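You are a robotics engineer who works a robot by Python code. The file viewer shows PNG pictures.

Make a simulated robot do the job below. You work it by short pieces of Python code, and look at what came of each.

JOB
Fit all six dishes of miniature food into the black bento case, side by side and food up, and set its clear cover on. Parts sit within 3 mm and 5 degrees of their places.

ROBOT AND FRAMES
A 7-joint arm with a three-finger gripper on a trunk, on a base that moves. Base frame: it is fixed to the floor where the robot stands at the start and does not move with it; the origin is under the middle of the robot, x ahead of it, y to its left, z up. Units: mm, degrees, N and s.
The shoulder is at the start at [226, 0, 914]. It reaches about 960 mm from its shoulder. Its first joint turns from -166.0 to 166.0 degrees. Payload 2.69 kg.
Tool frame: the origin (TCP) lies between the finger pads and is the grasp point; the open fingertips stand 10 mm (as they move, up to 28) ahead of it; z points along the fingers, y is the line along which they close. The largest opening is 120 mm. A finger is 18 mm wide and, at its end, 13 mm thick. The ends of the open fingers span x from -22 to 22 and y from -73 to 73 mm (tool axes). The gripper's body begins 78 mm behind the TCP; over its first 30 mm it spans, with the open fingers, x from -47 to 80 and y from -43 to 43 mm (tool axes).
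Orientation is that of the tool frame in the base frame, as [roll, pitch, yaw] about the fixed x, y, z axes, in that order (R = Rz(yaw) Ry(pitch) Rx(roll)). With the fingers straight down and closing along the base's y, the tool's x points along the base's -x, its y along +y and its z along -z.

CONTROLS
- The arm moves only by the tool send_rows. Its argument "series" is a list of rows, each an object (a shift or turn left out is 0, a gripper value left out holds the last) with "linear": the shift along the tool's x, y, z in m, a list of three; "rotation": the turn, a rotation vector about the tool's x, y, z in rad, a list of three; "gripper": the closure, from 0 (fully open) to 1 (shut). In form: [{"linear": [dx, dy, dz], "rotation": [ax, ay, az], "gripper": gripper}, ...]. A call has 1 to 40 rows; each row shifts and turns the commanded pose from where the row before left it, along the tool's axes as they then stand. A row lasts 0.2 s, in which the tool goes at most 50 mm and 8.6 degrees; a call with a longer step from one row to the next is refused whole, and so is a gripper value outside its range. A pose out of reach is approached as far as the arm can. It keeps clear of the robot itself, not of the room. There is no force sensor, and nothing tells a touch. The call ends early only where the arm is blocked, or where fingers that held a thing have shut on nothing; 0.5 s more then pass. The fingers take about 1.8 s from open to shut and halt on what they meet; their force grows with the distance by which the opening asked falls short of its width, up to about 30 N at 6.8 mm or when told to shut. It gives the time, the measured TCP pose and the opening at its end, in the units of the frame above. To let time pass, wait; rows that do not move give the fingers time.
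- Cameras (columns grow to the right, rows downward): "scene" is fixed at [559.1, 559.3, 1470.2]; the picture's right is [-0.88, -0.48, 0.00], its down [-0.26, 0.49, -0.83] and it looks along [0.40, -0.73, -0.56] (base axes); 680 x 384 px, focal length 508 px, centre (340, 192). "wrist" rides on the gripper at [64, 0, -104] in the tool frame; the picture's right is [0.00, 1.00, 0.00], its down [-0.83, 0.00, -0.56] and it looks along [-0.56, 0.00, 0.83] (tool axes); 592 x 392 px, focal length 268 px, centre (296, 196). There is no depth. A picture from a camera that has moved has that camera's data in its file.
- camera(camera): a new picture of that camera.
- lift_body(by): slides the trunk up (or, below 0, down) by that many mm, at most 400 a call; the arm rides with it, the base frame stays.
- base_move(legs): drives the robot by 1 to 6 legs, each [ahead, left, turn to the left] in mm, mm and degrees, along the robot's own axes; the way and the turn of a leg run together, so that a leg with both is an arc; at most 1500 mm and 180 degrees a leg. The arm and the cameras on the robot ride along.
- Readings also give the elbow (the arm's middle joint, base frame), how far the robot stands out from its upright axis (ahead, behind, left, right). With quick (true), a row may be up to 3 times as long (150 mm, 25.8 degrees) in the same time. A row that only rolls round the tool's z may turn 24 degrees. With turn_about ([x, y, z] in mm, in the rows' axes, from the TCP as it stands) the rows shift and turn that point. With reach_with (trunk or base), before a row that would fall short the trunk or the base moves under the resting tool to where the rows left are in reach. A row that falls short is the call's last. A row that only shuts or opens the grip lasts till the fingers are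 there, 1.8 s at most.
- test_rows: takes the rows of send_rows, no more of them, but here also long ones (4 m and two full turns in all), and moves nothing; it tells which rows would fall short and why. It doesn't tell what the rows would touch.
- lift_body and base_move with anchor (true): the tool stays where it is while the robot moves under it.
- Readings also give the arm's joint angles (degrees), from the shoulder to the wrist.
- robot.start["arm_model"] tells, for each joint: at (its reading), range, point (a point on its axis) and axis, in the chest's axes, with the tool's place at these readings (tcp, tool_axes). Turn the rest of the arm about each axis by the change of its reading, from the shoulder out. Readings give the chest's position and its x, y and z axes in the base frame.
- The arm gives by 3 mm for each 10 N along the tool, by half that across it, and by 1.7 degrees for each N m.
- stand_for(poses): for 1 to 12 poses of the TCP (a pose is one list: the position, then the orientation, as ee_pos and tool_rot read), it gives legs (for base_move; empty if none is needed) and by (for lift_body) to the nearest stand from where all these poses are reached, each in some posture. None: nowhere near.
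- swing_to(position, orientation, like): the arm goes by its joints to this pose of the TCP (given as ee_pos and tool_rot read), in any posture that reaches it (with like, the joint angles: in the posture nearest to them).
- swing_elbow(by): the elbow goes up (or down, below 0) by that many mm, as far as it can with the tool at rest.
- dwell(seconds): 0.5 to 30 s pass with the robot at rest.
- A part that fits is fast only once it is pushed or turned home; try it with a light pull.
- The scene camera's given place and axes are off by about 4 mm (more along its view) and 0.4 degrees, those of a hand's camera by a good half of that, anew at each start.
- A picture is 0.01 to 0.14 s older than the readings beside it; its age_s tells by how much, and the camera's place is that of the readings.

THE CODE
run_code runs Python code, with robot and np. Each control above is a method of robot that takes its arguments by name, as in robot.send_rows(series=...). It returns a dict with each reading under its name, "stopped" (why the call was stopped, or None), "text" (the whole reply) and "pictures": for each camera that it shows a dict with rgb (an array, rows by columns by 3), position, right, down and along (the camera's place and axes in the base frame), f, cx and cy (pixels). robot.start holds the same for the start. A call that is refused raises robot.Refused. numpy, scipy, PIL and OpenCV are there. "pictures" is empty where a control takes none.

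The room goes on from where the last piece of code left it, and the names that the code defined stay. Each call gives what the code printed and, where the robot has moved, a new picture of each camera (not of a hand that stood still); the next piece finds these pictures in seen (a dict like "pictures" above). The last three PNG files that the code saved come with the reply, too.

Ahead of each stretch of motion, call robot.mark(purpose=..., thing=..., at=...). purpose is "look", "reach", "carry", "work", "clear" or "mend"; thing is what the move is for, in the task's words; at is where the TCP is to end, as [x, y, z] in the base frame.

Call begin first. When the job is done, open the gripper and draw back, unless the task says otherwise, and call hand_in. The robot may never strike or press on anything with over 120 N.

Request:
begin()

```text
The code runs in /workdir/runs/start0.
time_s: 0.0
ee_pos: [497.4, 12.4, 1064.3]
tool_rot: [180.0, 0.0, -180.0]
gripper_width: 119.8
joint angles: [69.4, 121.1, -42.0, 109.7, -39.3, 115.2, -113.5]
elbow: [350.4, -264.7, 1122.6]
trunk travel left (down, up): [-491.0, 122.0]
robot x, y, heading: [-0.4, -1.7, 0.1]
stands out: [545.0, 306.0, 306.0, 335.0]
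chest position: [127.1, 0.1, 914.0]
chest axes: [[1.0, 0.0, 0.0], [0.0, 1.0, 0.0], [0.0, 0.0, 1.0]]
at 0 s; pictures: scene, wrist
```

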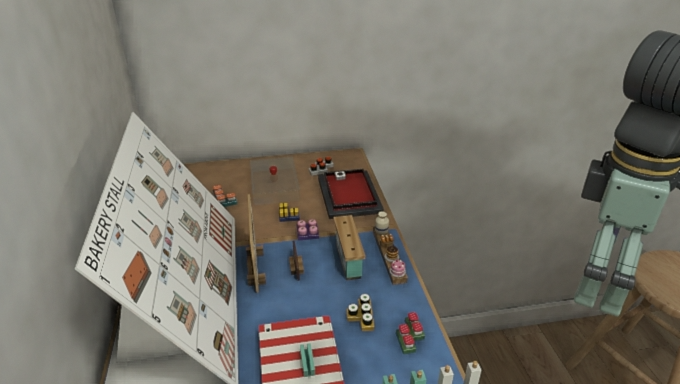

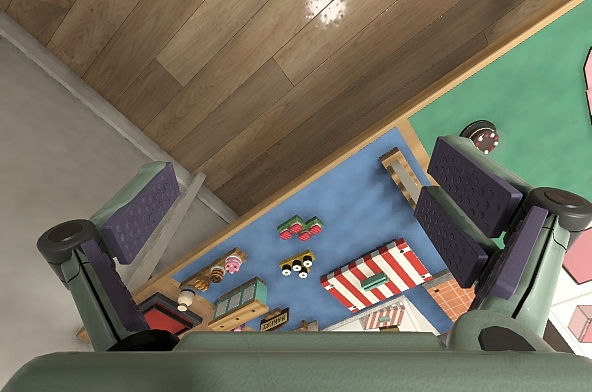

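```python
import numpy as np, cv2
from PIL import Image
s=robot.start
print({k:(v if k not in('pictures',) else None) for k,v in s.items()})
for k,p in s['pictures'].items():
    print(k,{a:b for a,b in p.items() if a!='rgb'})
def up(p,name,box=None,k=3):
    im=Image.fromarray(np.asarray(p['rgb']).astype(np.uint8))
    if box: im=im.crop(box)
    im=im.resize((int(im.width*k),int(im.height*k)),Image.LANCZOS); im.save(name)
up(s['pictures']['scene'],'a.png',(180,130,460,384),5)
up(s['pictures']['wrist'],'b.png',None,3)
```

```text
{'stopped': None, 'text': 'time_s: 0.0\nee_pos: [497.4, 12.4, 1064.3]\ntool_rot: [180.0, 0.0, -180.0]\ngripper_width: 119.8\njoint angles: [69.4, 121.1, -42.0, 109.7, -39.3, 115.2, -113.5]\nelbow: [350.4, -264.7, 1122.6]\ntrunk travel left (down, up): [-491.0, 122.0]\nrobot x, y, heading: [-0.4, -1.7, 0.1]\nstands out: [545.0, 306.0, 306.0, 335.0]\nchest position: [127.1, 0.1, 914.0]\nchest axes: [[1.0, 0.0, 0.0], [0.0, 1.0, 0.0], [0.0, 0.0, 1.0]]', 'time_s': 0.0, 'ee_pos': [497.4, 12.4, 1064.3], 'tool_rot': [180.0, 0.0, -180.0], 'gripper_width': 119.8, 'joint angles': [69.4, 121.1, -42.0, 109.7, -39.3, 115.2, -113.5], 'elbow': [350.4, -264.7, 1122.6], 'trunk travel left (down, up)': [-491.0, 122.0], 'robot x, y, heading': [-0.4, -1.7, 0.1], 'stands out': [545.0, 306.0, 306.0, 335.0], 'chest position': [127.1, 0.1, 914.0], 'chest axes': [[1.0, 0.0, 0.0], [0.0, 1.0, 0.0], [0.0, 0.0, 1.0]], 'pictures': None, 'arm_model': {'at': [69.36, 121.1, -41.96, 109.7, -39.28, 115.16, -113.46], 'range': [[-164.0, 164.0], [-66.0, 124.0], [-147.0, 147.0], [2.0, 147.0], [-164.0, 164.0], [-115.0, 115.0], [-172.0, 172.0]], 'point': [[100.0, 0.0, 100.0], [100.0, 0.0, 0.0], [132.6, -86.5, 55.8], [226.0, -267.5, 208.4], [283.3, -191.4, 282.1], [371.4, 11.9, 386.3],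 [371.4, 11.9, 316.3]], 'axis': [[0.0, 0.0, -1.0], [-0.9358, -0.3525, 0.0], [0.3018, -0.8013, 0.5165], [-0.8176, 0.0611, 0.5725], [0.3599, 0.8304, 0.4253], [-0.9174, 0.398, -0.0006], [0.0007, -0.0001, -1.0]], 'slides': [False, False, False, False, False, False, False], 'tcp': [371.5, 11.9, 150.9], 'tool_axes': [[-1.0, -0.0001, -0.0007], [-0.0001, 1.0, -0.0001], [0.0007, -0.0001, -1.0]]}}
scene {'position': array([ 559.1,  559.3, 1470.2]), 'right': array([-0.8794, -0.4762,  0.    ]), 'down': array([-0.2644,  0.4882, -0.8317]), 'along': array([ 0.396 , -0.7314, -0.5552]), 'f': 507.5, 'cx': 340.0, 'cy': 192.0, 'age_s': 0.09}
wrist {'position': array([ 433.9,   10.5, 1168.6]), 'right': array([-6.e-03,  1.e+00, -4.e-04]), 'down': array([0.8309, 0.0052, 0.5564]), 'along': array([ 0.5564,  0.0029, -0.8309]), 'f': 268.2, 'cx': 296.0, 'cy': 196.0, 'age_s': 0.049}
at 0 s; pictures: a.png, b.png
```

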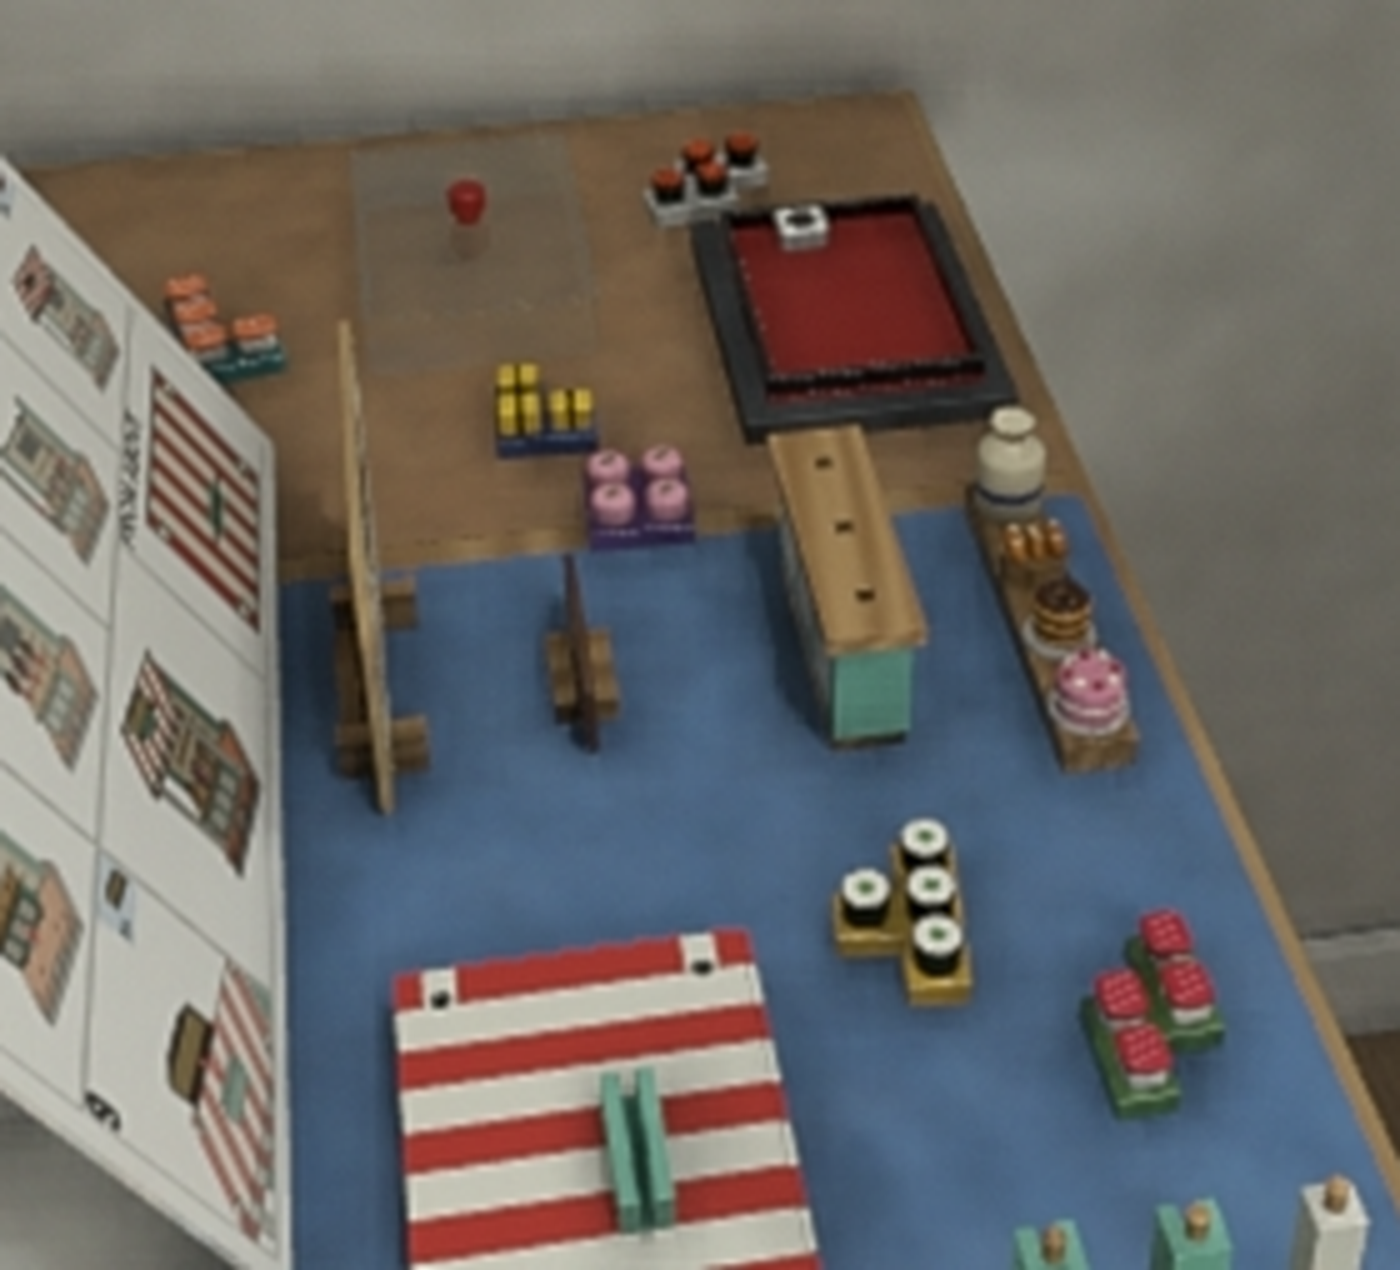

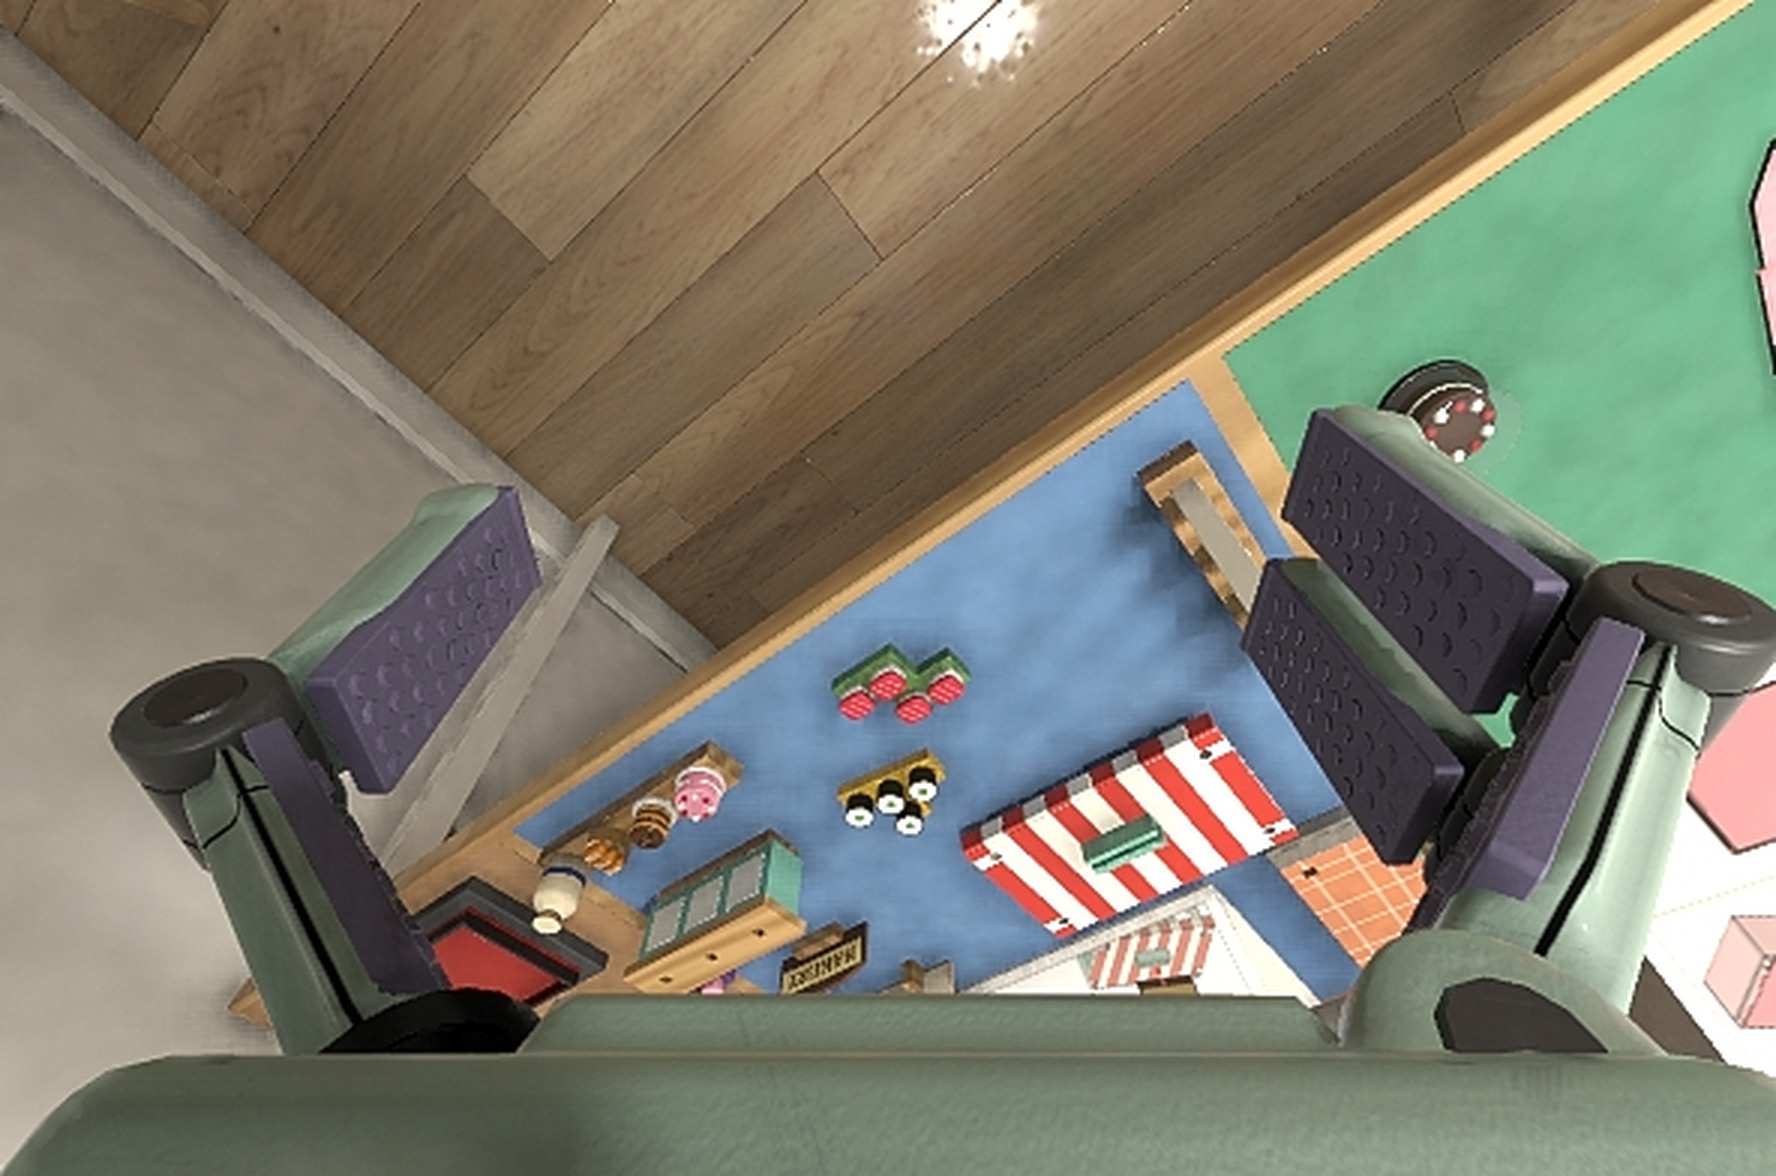

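```python
S0=s['pictures']['scene'];W0=s['pictures']['wrist']
def ray(p,u,v):
    d=p['along']+p['right']*(u-p['cx'])/p['f']+p['down']*(v-p['cy'])/p['f']
    return np.array(p['position'],float),d/np.linalg.norm(d)
def tri(obs):
    A=np.zeros((3,3));b=np.zeros(3)
    for p,u,v in obs:
        o,d=ray(p,u,v);M=np.eye(3)-np.outer(d,d);A+=M;b+=M@o
    X=np.linalg.solve(A,b)
    return X,[np.round(proj(p,X)-[u,v],1) for p,u,v in obs]
def proj(p,X):
    d=np.asarray(X,float)-p['position'];z=d@p['along']
    return np.stack([p['cx']+p['f']*(d@p['right'])/z,p['cy']+p['f']*(d@p['down'])/z],-1)
def onz(p,u,v,z):
    o,d=ray(p,u,v);return o+d*(z-o[2])/d[2]
sc=lambda x,y:(S0,x/5+180,y/5+130)
wr=lambda x,y:(W0,x/3,y/3)
np.set_printoptions(precision=2,suppress=True,linewidth=150)
for a,b in [((925,835),(858,815)),((930,885),(890,802)),((937,935),(922,789)),((866,888),(909,824)),((1165,930),(856,706)),((1145,1048),(947,688)),((865,595),(759,932)),((843,527),(712,957)),((1012,420),(545,922)),((701,967),(995,857)),((440,999),(1063,924)),((1080,494),(513,832))]:
    print(tri([sc(*a),wr(*b)]))
ims=[robot.camera(camera='scene')['pictures']['scene'] for i in range(6)]
print([np.abs(i['rgb'].astype(float)-ims[0]['rgb']).mean() for i in ims])
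```

```text
(array([816.48,  -5.32, 842.43]), [array([-0. , -0.1]), array([ 0. , -0.1])])
(array([805.25,  13.91, 841.97]), [array([-0. , -0.2]), array([ 0.1, -0.2])])
(array([793.64,  32.61, 842.16]), [array([-0.1, -0.3]), array([ 0.1, -0.2])])
(array([823.26,  25.69, 842.87]), [array([-0.1, -0.4]), array([ 0.1, -0.3])])
(array([729.21,  -5.02, 841.89]), [array([-0.1, -0.3]), array([ 0.1, -0.2])])
(array([716.5 ,  43.52, 841.87]), [array([ 0. , -0.1]), array([ 0. , -0.1])])
(array([869.99, -63.38, 884.61]), [array([-0. , -0.4]), array([ 0.2, -0.3])])
(array([894.8 , -93.89, 885.03]), [array([-0. , -0.5]), array([ 0.3, -0.5])])
(array([ 871.19, -193.07,  877.83]), [array([ 0. , -0.3]), array([ 0.2, -0.3])])
(array([854.79,  80.46, 842.03]), [array([-0.1, -0.5]), array([ 0.2, -0.4])])
(array([920.72, 131.66, 843.83]), [array([-0.2, -1.1]), array([ 0.3, -0.8])])
(array([ 853.53, -227.84,  824.65]), [array([-0. , -0.7]), array([ 0.5, -0.6])])
[np.float64(0.0), np.float64(0.8015050551470588), np.float64(0.7993834252450981), np.float64(0.7986557904411765), np.float64(0.7988268484477125), np.float64(0.8013505923202614)]
at 0 s; pictures: none, as the robot has not moved
```

```python
def avgpic(cam,n=8):
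    ps=[robot.camera(camera=cam)['pictures'][cam] for i in range(n)]
    p=dict(ps[0]);p['rgb']=np.mean([q['rgb'].astype(np.float32) for q in ps],0);return p
S0=avgpic('scene',12)
for a in [(1080,494),(1400,1190),(912,92),(285,585),(1310,960)]:
    print(a,onz(*sc(*a),820))
for a in [(513,832),(1187,380),(1225,355),(1750,0),(230,1000),(1690,0)]:
    print(a,onz(*wr(*a),820))
for a,b in [((910,1003),(945,770)),((970,1000),(928,749)),((1178,1110),(950,648)),((1223,1043),(892,644)),((1137,762),(712,742))]:
    print(tri([sc(*a),wr(*b)]))
```

```text
(1080, 494) [ 854.66 -231.44  820.  ]
(1400, 1190) [633.37  39.3  820.  ]
(912, 92) [1069.72 -508.39  820.  ]
(285, 585) [1109.04  -26.93  820.  ]
(1310, 960) [687.34 -34.88 820.  ]
(513, 832) [ 861.06 -232.58  820.  ]
(1187, 380) [555.25 143.94 820.  ]
(1225, 355) [543.97 158.15 820.  ]
(1750, 0) [417.78 311.93 820.  ]
(230, 1000) [1064.3 -508.4  820. ]
(1690, 0) [417.9  290.94 820.  ]
(array([795.82,  47.51, 824.33]), [array([-0.2, -0.6]), array([ 0.2, -0.5])])
(array([779.3 ,  36.6 , 823.49]), [array([-0.1, -0.5]), array([ 0.2, -0.4])])
(array([703.28,  45.85, 823.58]), [array([-0.1, -0.4]), array([ 0.1, -0.3])])
(array([700.31,  14.43, 823.9 ]), [array([-0.2, -0.5]), array([ 0.2, -0.4])])
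(array([772.64, -90.74, 825.19]), [array([-0.1, -0.5]), array([ 0.3, -0.4])])
at 0 s; pictures: none, as the robot has not moved
```

```python
TH=np.radians(39.0)
U=np.array([np.cos(TH),np.sin(TH),0]);V=np.array([-np.sin(TH),np.cos(TH),0]);Z=np.array([0,0,1.])
def B(u,v,z): return u*U+v*V+z*Z
def T(X): X=np.asarray(X,float); return np.stack([X@U,X@V,X[...,2]],-1)
def topmap(p,z,ur,vr,k,name=None,grid=50):
    # u up, v to left
    H=int((ur[1]-ur[0])*k);Wd=int((vr[1]-vr[0])*k)
    uu=ur[1]-(np.arange(H)+.5)/k;vv=vr[1]-(np.arange(Wd)+.5)/k
    X=uu[:,None,None]*U+vv[None,:,None]*V+z*Z
    q=proj(p,X).astype(np.float32)-0.5
    im=cv2.remap(np.asarray(p['rgb']).astype(np.float32),q[...,0],q[...,1],cv2.INTER_CUBIC)
    im=np.clip(im,0,255).astype(np.uint8)
    if grid:
        ov=im.copy()
        for u in np.arange(np.ceil(ur[0]/grid)*grid,ur[1],grid):
            y=int((ur[1]-u)*k);cv2.line(ov,(0,y),(Wd,y),(0,255,255),1);cv2.putText(im,'%d'%u,(2,y-2),0,.5,(255,255,0),1);cv2.putText(ov,'%d'%u,(2,y-2),0,.5,(255,255,0),1)
        for v in np.arange(np.ceil(vr[0]/grid)*grid,vr[1],grid):
            x=int((vr[1]-v)*k);cv2.line(ov,(x,0),(x,H),(0,255,255),1);cv2.putText(im,'%d'%v,(x+2,14),0,.5,(255,255,0),1);cv2.putText(ov,'%d'%v,(x+2,14),0,.5,(255,255,0),1)
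        im=cv2.addWeighted(im,.7,ov,.3,0)
    if name: Image.fromarray(im).save(name)
    return im
topmap(S0,824,(450,1000),(-1150,-300),2,'a.png')
topmap(S0,842,(480,900),(-1120,-700),3.5,'b.png')
up(S0,'c.png',(290,145,400,225),14)
```

```text
at 0 s; pictures: a.png, b.png, c.png
```

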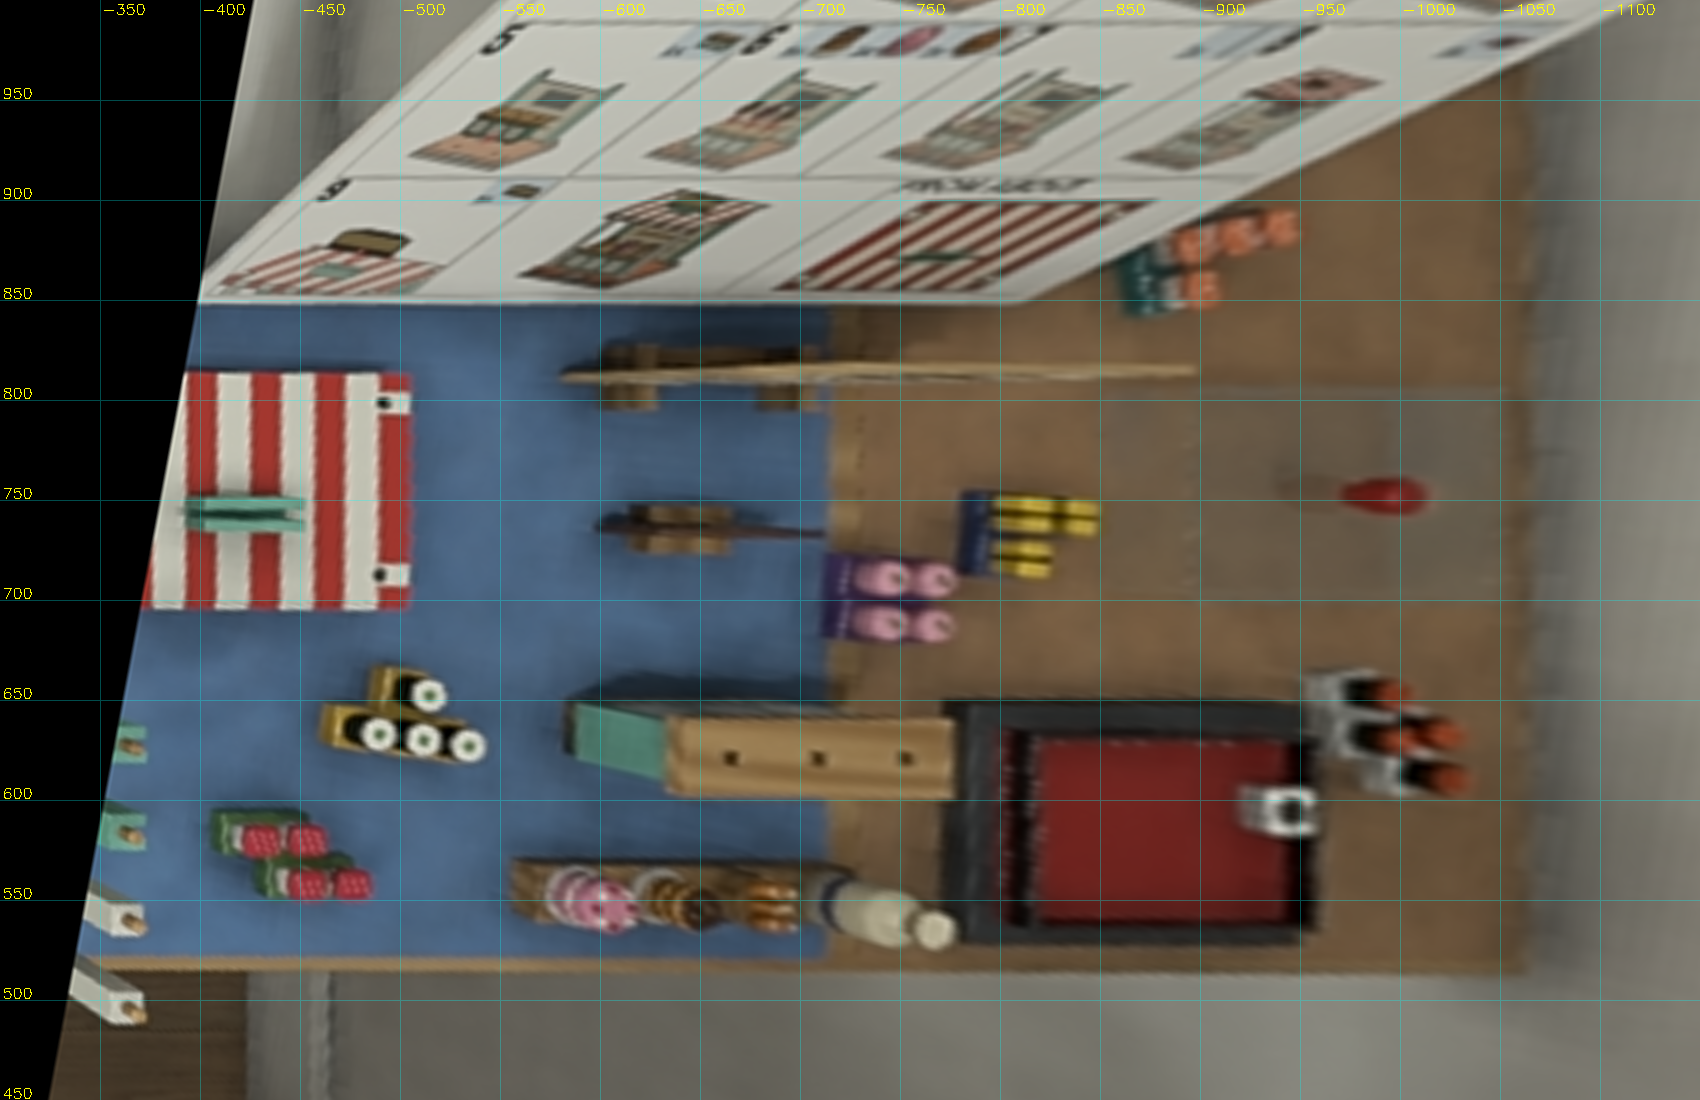

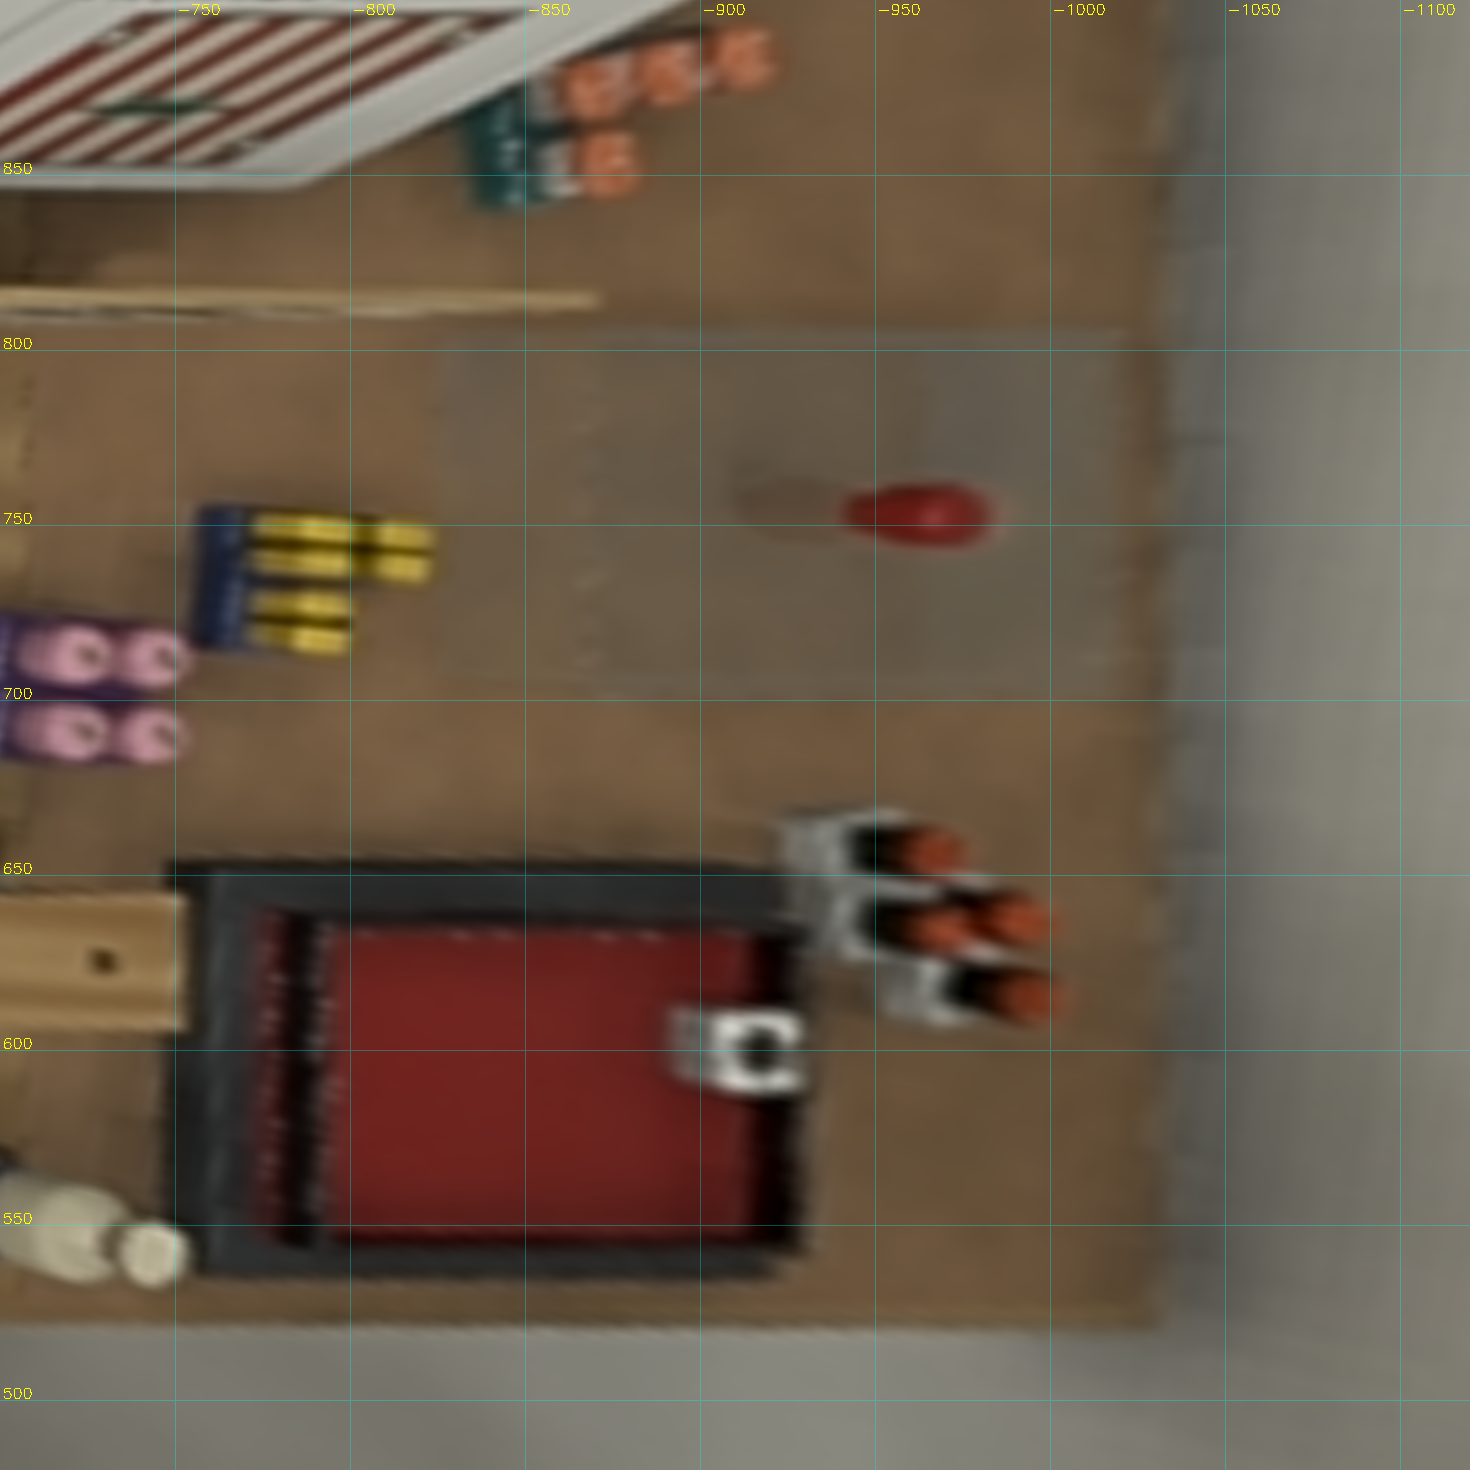

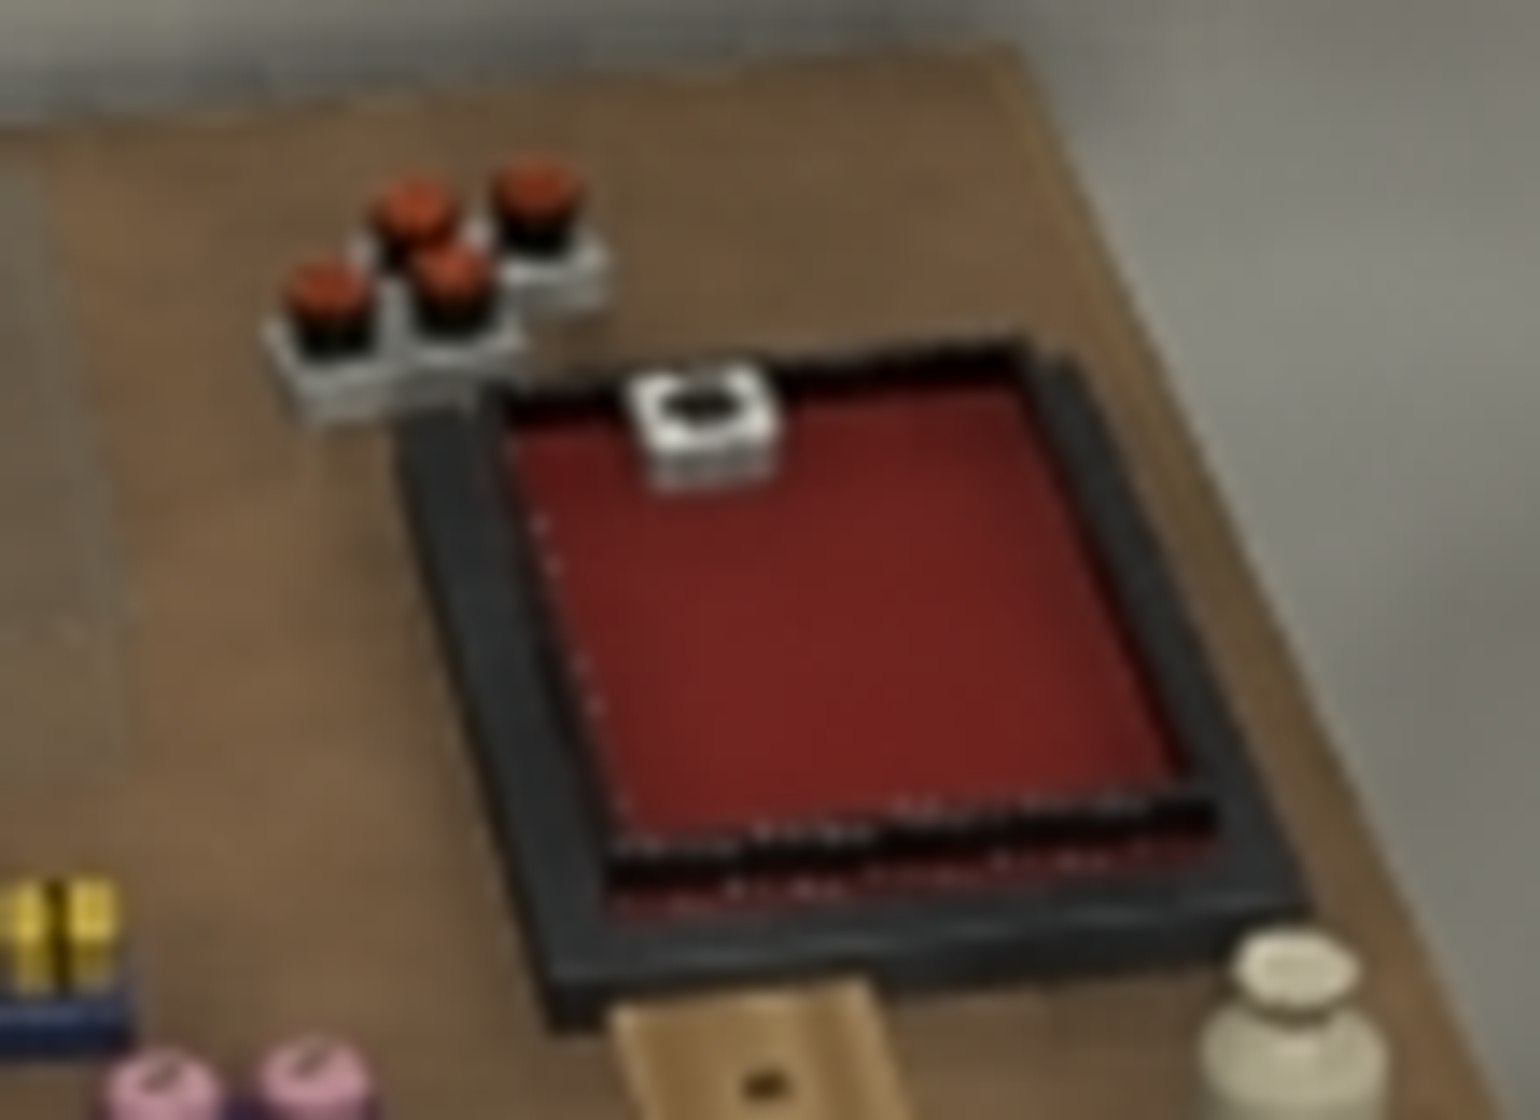

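```python
up(S0,'a.png',(400,180,680,384),5)
up(S0,'b.png',None,2.5)
pieces={'T':[(0,0),(1,0),(2,0),(1,1)],'Z':[(0,1),(1,1),(1,0),(2,0)],'S':[(0,2),(0,1),(1,1),(1,0)],'O':[(0,0),(0,1),(1,0),(1,1)],'V':[(0,0),(0,1),(1,1)],'L':[(0,1),(1,1),(2,1),(0,0)]}
def rots(c):
    out=[];seen_=set()
    for k in range(4):
        mx=min(x for x,y in c);my=min(y for x,y in c)
        n=tuple(sorted((x-mx,y-my) for x,y in c))
        if n not in seen_: seen_.add(n);out.append((k,n))
        c=[(-y,x) for x,y in c]
    return out
sols=[]
def solve(free,left,acc):
    if not left: sols.append(dict(acc));return
    c=min(free)
    for p in left:
        for k,n in rots(pieces[p]):
            o=n[0];cs={(x-o[0]+c[0],y-o[1]+c[1]) for x,y in n}
            if cs<=free: solve(free-cs,[q for q in left if q!=p],acc+[(p,(k,cs))])
solve({(x,y) for x in range(6) for y in range(4)}-{(5,2)},list(pieces),[])
for so in sols:
    print({p:so[p][0]*90 for p in so})
    for y in range(3,-1,-1): print(' '.join(next((p for p in so if (x,y) in so[p][1]),'#') for x in range(6)))
for a in [(445,337),(560,322),(600,317)]: print(T(onz(S0,*a,0)))
for a in [(0,8),(240,215),(120,112)]: print(T(onz(W0,*a,0)))
```

```text
{'L': 90, 'V': 270, 'Z': 0, 'S': 0, 'T': 180, 'O': 0}
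V V S T T T
L V S S T #
L Z Z S O O
L L Z Z O O
[  180.36 -1073.84     0.  ]
[ -271.12 -1062.22     0.  ]
[ -434.34 -1057.01     0.  ]
[ -336.11 -1075.       0.  ]
[  860.3  -1073.67     0.  ]
[  135.7  -1076.44     0.  ]
at 0 s; pictures: a.png, b.png
```

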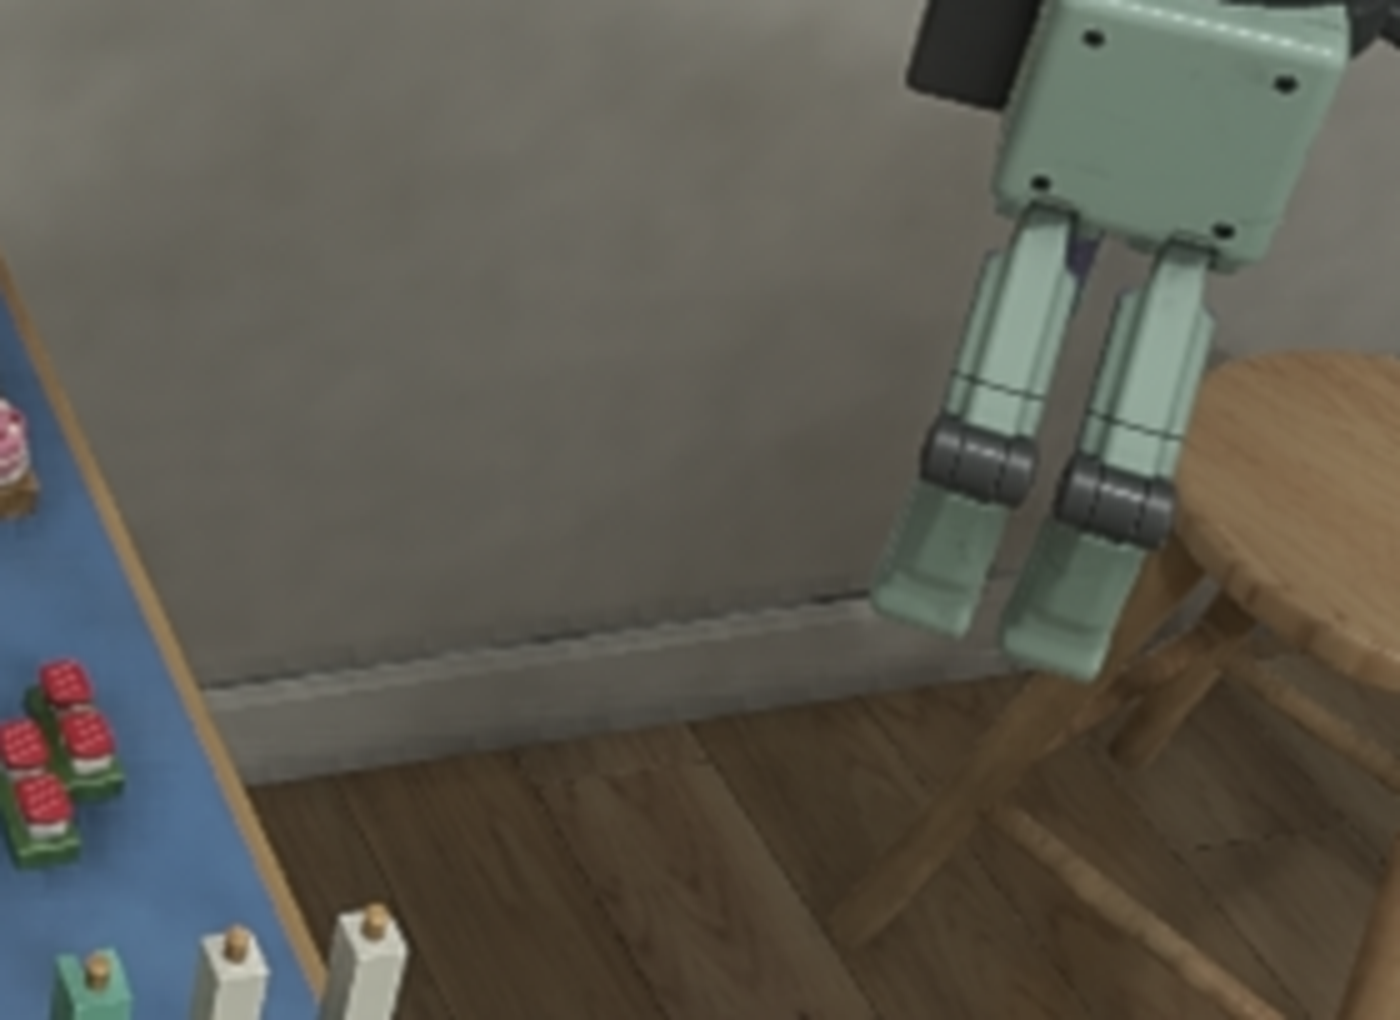

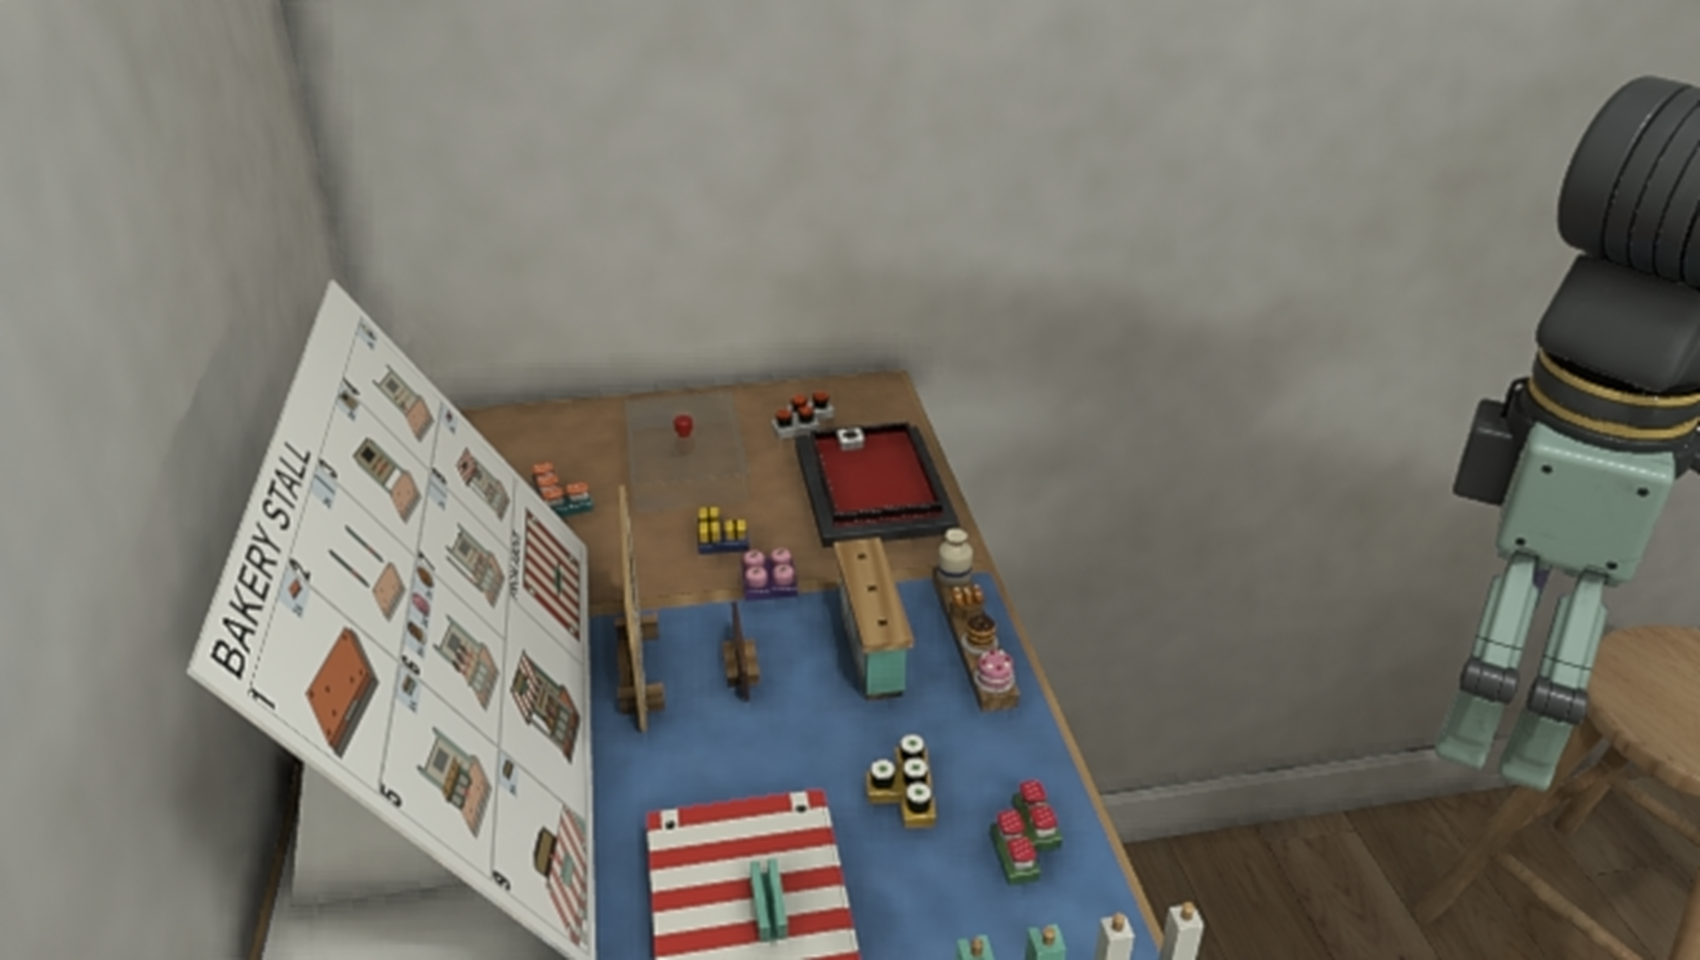

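```python
for a in [(570,368),(626,333)]: print('leg',T(onz(S0,*a,0)))
for z in (450,600,700):
  print(z,[T(onz(S0,*a,z)) for a in [(680,317),(636,280),(660,251),(675,384)]])
def onv(p,u,v,vv):
    o,d=ray(p,u,v);return o+d*(vv-o@V)/(d@V)
print('board',T(onv(S0,133,113,-810)),T(onv(S0,76,268,-390)),T(onz(S0,235,218,824)))
print('panel',T(onv(S0,249,194,-730)),T(onv(S0,257,292,-582)))
from scipy.spatial.transform import Rotation as Rot
AM=s['arm_model']
def fk(q):
    R=np.eye(3);t=np.zeros(3);pts=[]
    for i in range(7):
        p=np.array(AM['point'][i]);a=np.array(AM['axis'][i]);a=a/np.linalg.norm(a)
        pts.append(R@p+t)
        Ri=Rot.from_rotvec(a*np.radians(q[i]-AM['at'][i])).as_matrix()
        t=R@(p-Ri@p)+t;R=R@Ri
    return R@np.array(AM['tcp'])+t,R@np.array(AM['tool_axes']).T,np.array(pts)
print(fk([0]*7))
print(fk(AM['at']))
def Rtool(psi):
    # psi: turn CCW (deg) from default (camera on robot side, closing along v)
    return Rot.from_euler('xyz',[180,0,180+39+psi],degrees=True).as_matrix()
def eul(R): return list(Rot.from_matrix(R).as_euler('xyz',degrees=True))
poses=[(700,-732,0),(635,-495,0),(575,-440,0),(735,-800,0),(870,-890,0),(635,-975,0),(590,-860,0),(755,-930,0)]
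print(robot.stand_for(poses=[list(B(u,v,860))+eul(Rtool(p)) for u,v,p in poses]))
print(robot.test_rows(series=[{'linear':[-0.1,0,0.05]}]))
```

```text
leg [-194.3  -867.39    0.  ]
leg [-481.81 -969.26    0.  ]
450 [array([-268.69, -669.34,  450.  ]), array([-246.66, -815.78,  450.  ]), array([-403.84, -916.53,  450.  ]), array([-108.38, -492.01,  450.  ])]
600 [array([-113.55, -558.75,  600.  ]), array([ -94.76, -683.66,  600.  ]), array([-228.83, -769.59,  600.  ]), array([  23.19, -407.49,  600.  ])]
700 [array([ -10.12, -485.03,  700.  ]), array([   6.51, -595.58,  700.  ]), array([-112.15, -671.64,  700.  ]), array([ 110.91, -351.15,  700.  ])]
board [ 998.97 -810.   1081.3 ] [ 999.27 -390.   1083.57] [ 847.1  -811.77  824.  ]
panel [ 809.62 -730.    935.12] [ 811.9  -582.    824.24]
(array([  99.94,    0.05, -955.43]), array([[-1., -0.,  0.],
       [-0.,  1.,  0.],
       [-0.,  0., -1.]]), array([[ 100.  ,    0.  ,  100.  ],
       [ 100.  ,    0.  ,    0.  ],
       [ 100.03,    0.02, -107.98],
       [ 135.28,    0.06, -360.03],
       [ 100.01,    0.06, -475.19],
       [  99.94,    0.05, -720.03],
       [  99.95,    0.01, -790.03]]))
(array([371.5,  11.9, 150.9]), array([[-1., -0.,  0.],
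       [-0.,  1., -0.],
       [-0., -0., -1.]]), array([[ 100. ,    0. ,  100. ],
       [ 100. ,    0. ,    0. ],
       [ 132.6,  -86.5,   55.8],
       [ 226. , -267.5,  208.4],
       [ 283.3, -191.4,  282.1],
       [ 371.4,   11.9,  386.3],
       [ 371.4,   11.9,  316.3]]))
{'stopped': None, 'text': 'legs: [[450.0, -225.0, 0.0]]\nby: 0.0', 'legs': [[450.0, -225.0, 0.0]], 'by': 0.0, 'pictures': {}}
{'stopped': None, 'text': 'every row is in reach', 'every row is in reach': '', 'pictures': {}}
at 0 s; pictures: scene, wrist
```

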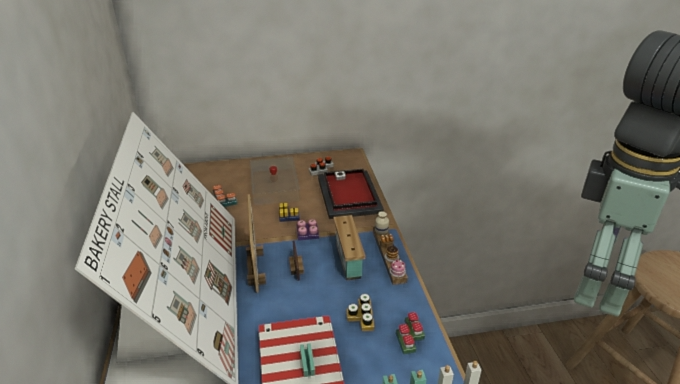

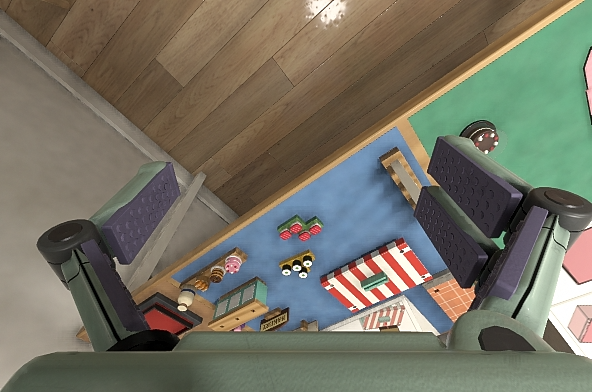

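```python
robot.mark(purpose='reach',thing='purple square dish of miniature food',at=[883,-240,1064])
r=robot.base_move(legs=[[386,-252,0]])
print(r['text'])
W1=avgpic('wrist',6)
up(W1,'a.png',None,3)
```

```text
time_s: 3.0
ee_pos: [882.3, -237.4, 1065.3]
tool_rot: [180.0, 0.0, 179.9]
gripper_width: 119.8
joint angles: [69.4, 121.1, -42.0, 109.7, -39.3, 115.2, -113.5]
elbow: [733.9, -516.4, 1123.2]
trunk travel left (down, up): [-491.0, 122.0]
robot x, y, heading: [387.1, -248.4, 0.0]
stands out: [545.0, 306.0, 306.0, 335.0]
chest position: [510.2, -247.2, 914.6]
chest axes: [[1.0, -0.0015, -0.0002], [0.0015, 1.0, 0.0001], [0.0002, -0.0001, 1.0]]
at 3 s; pictures: scene, wrist, a.png
```

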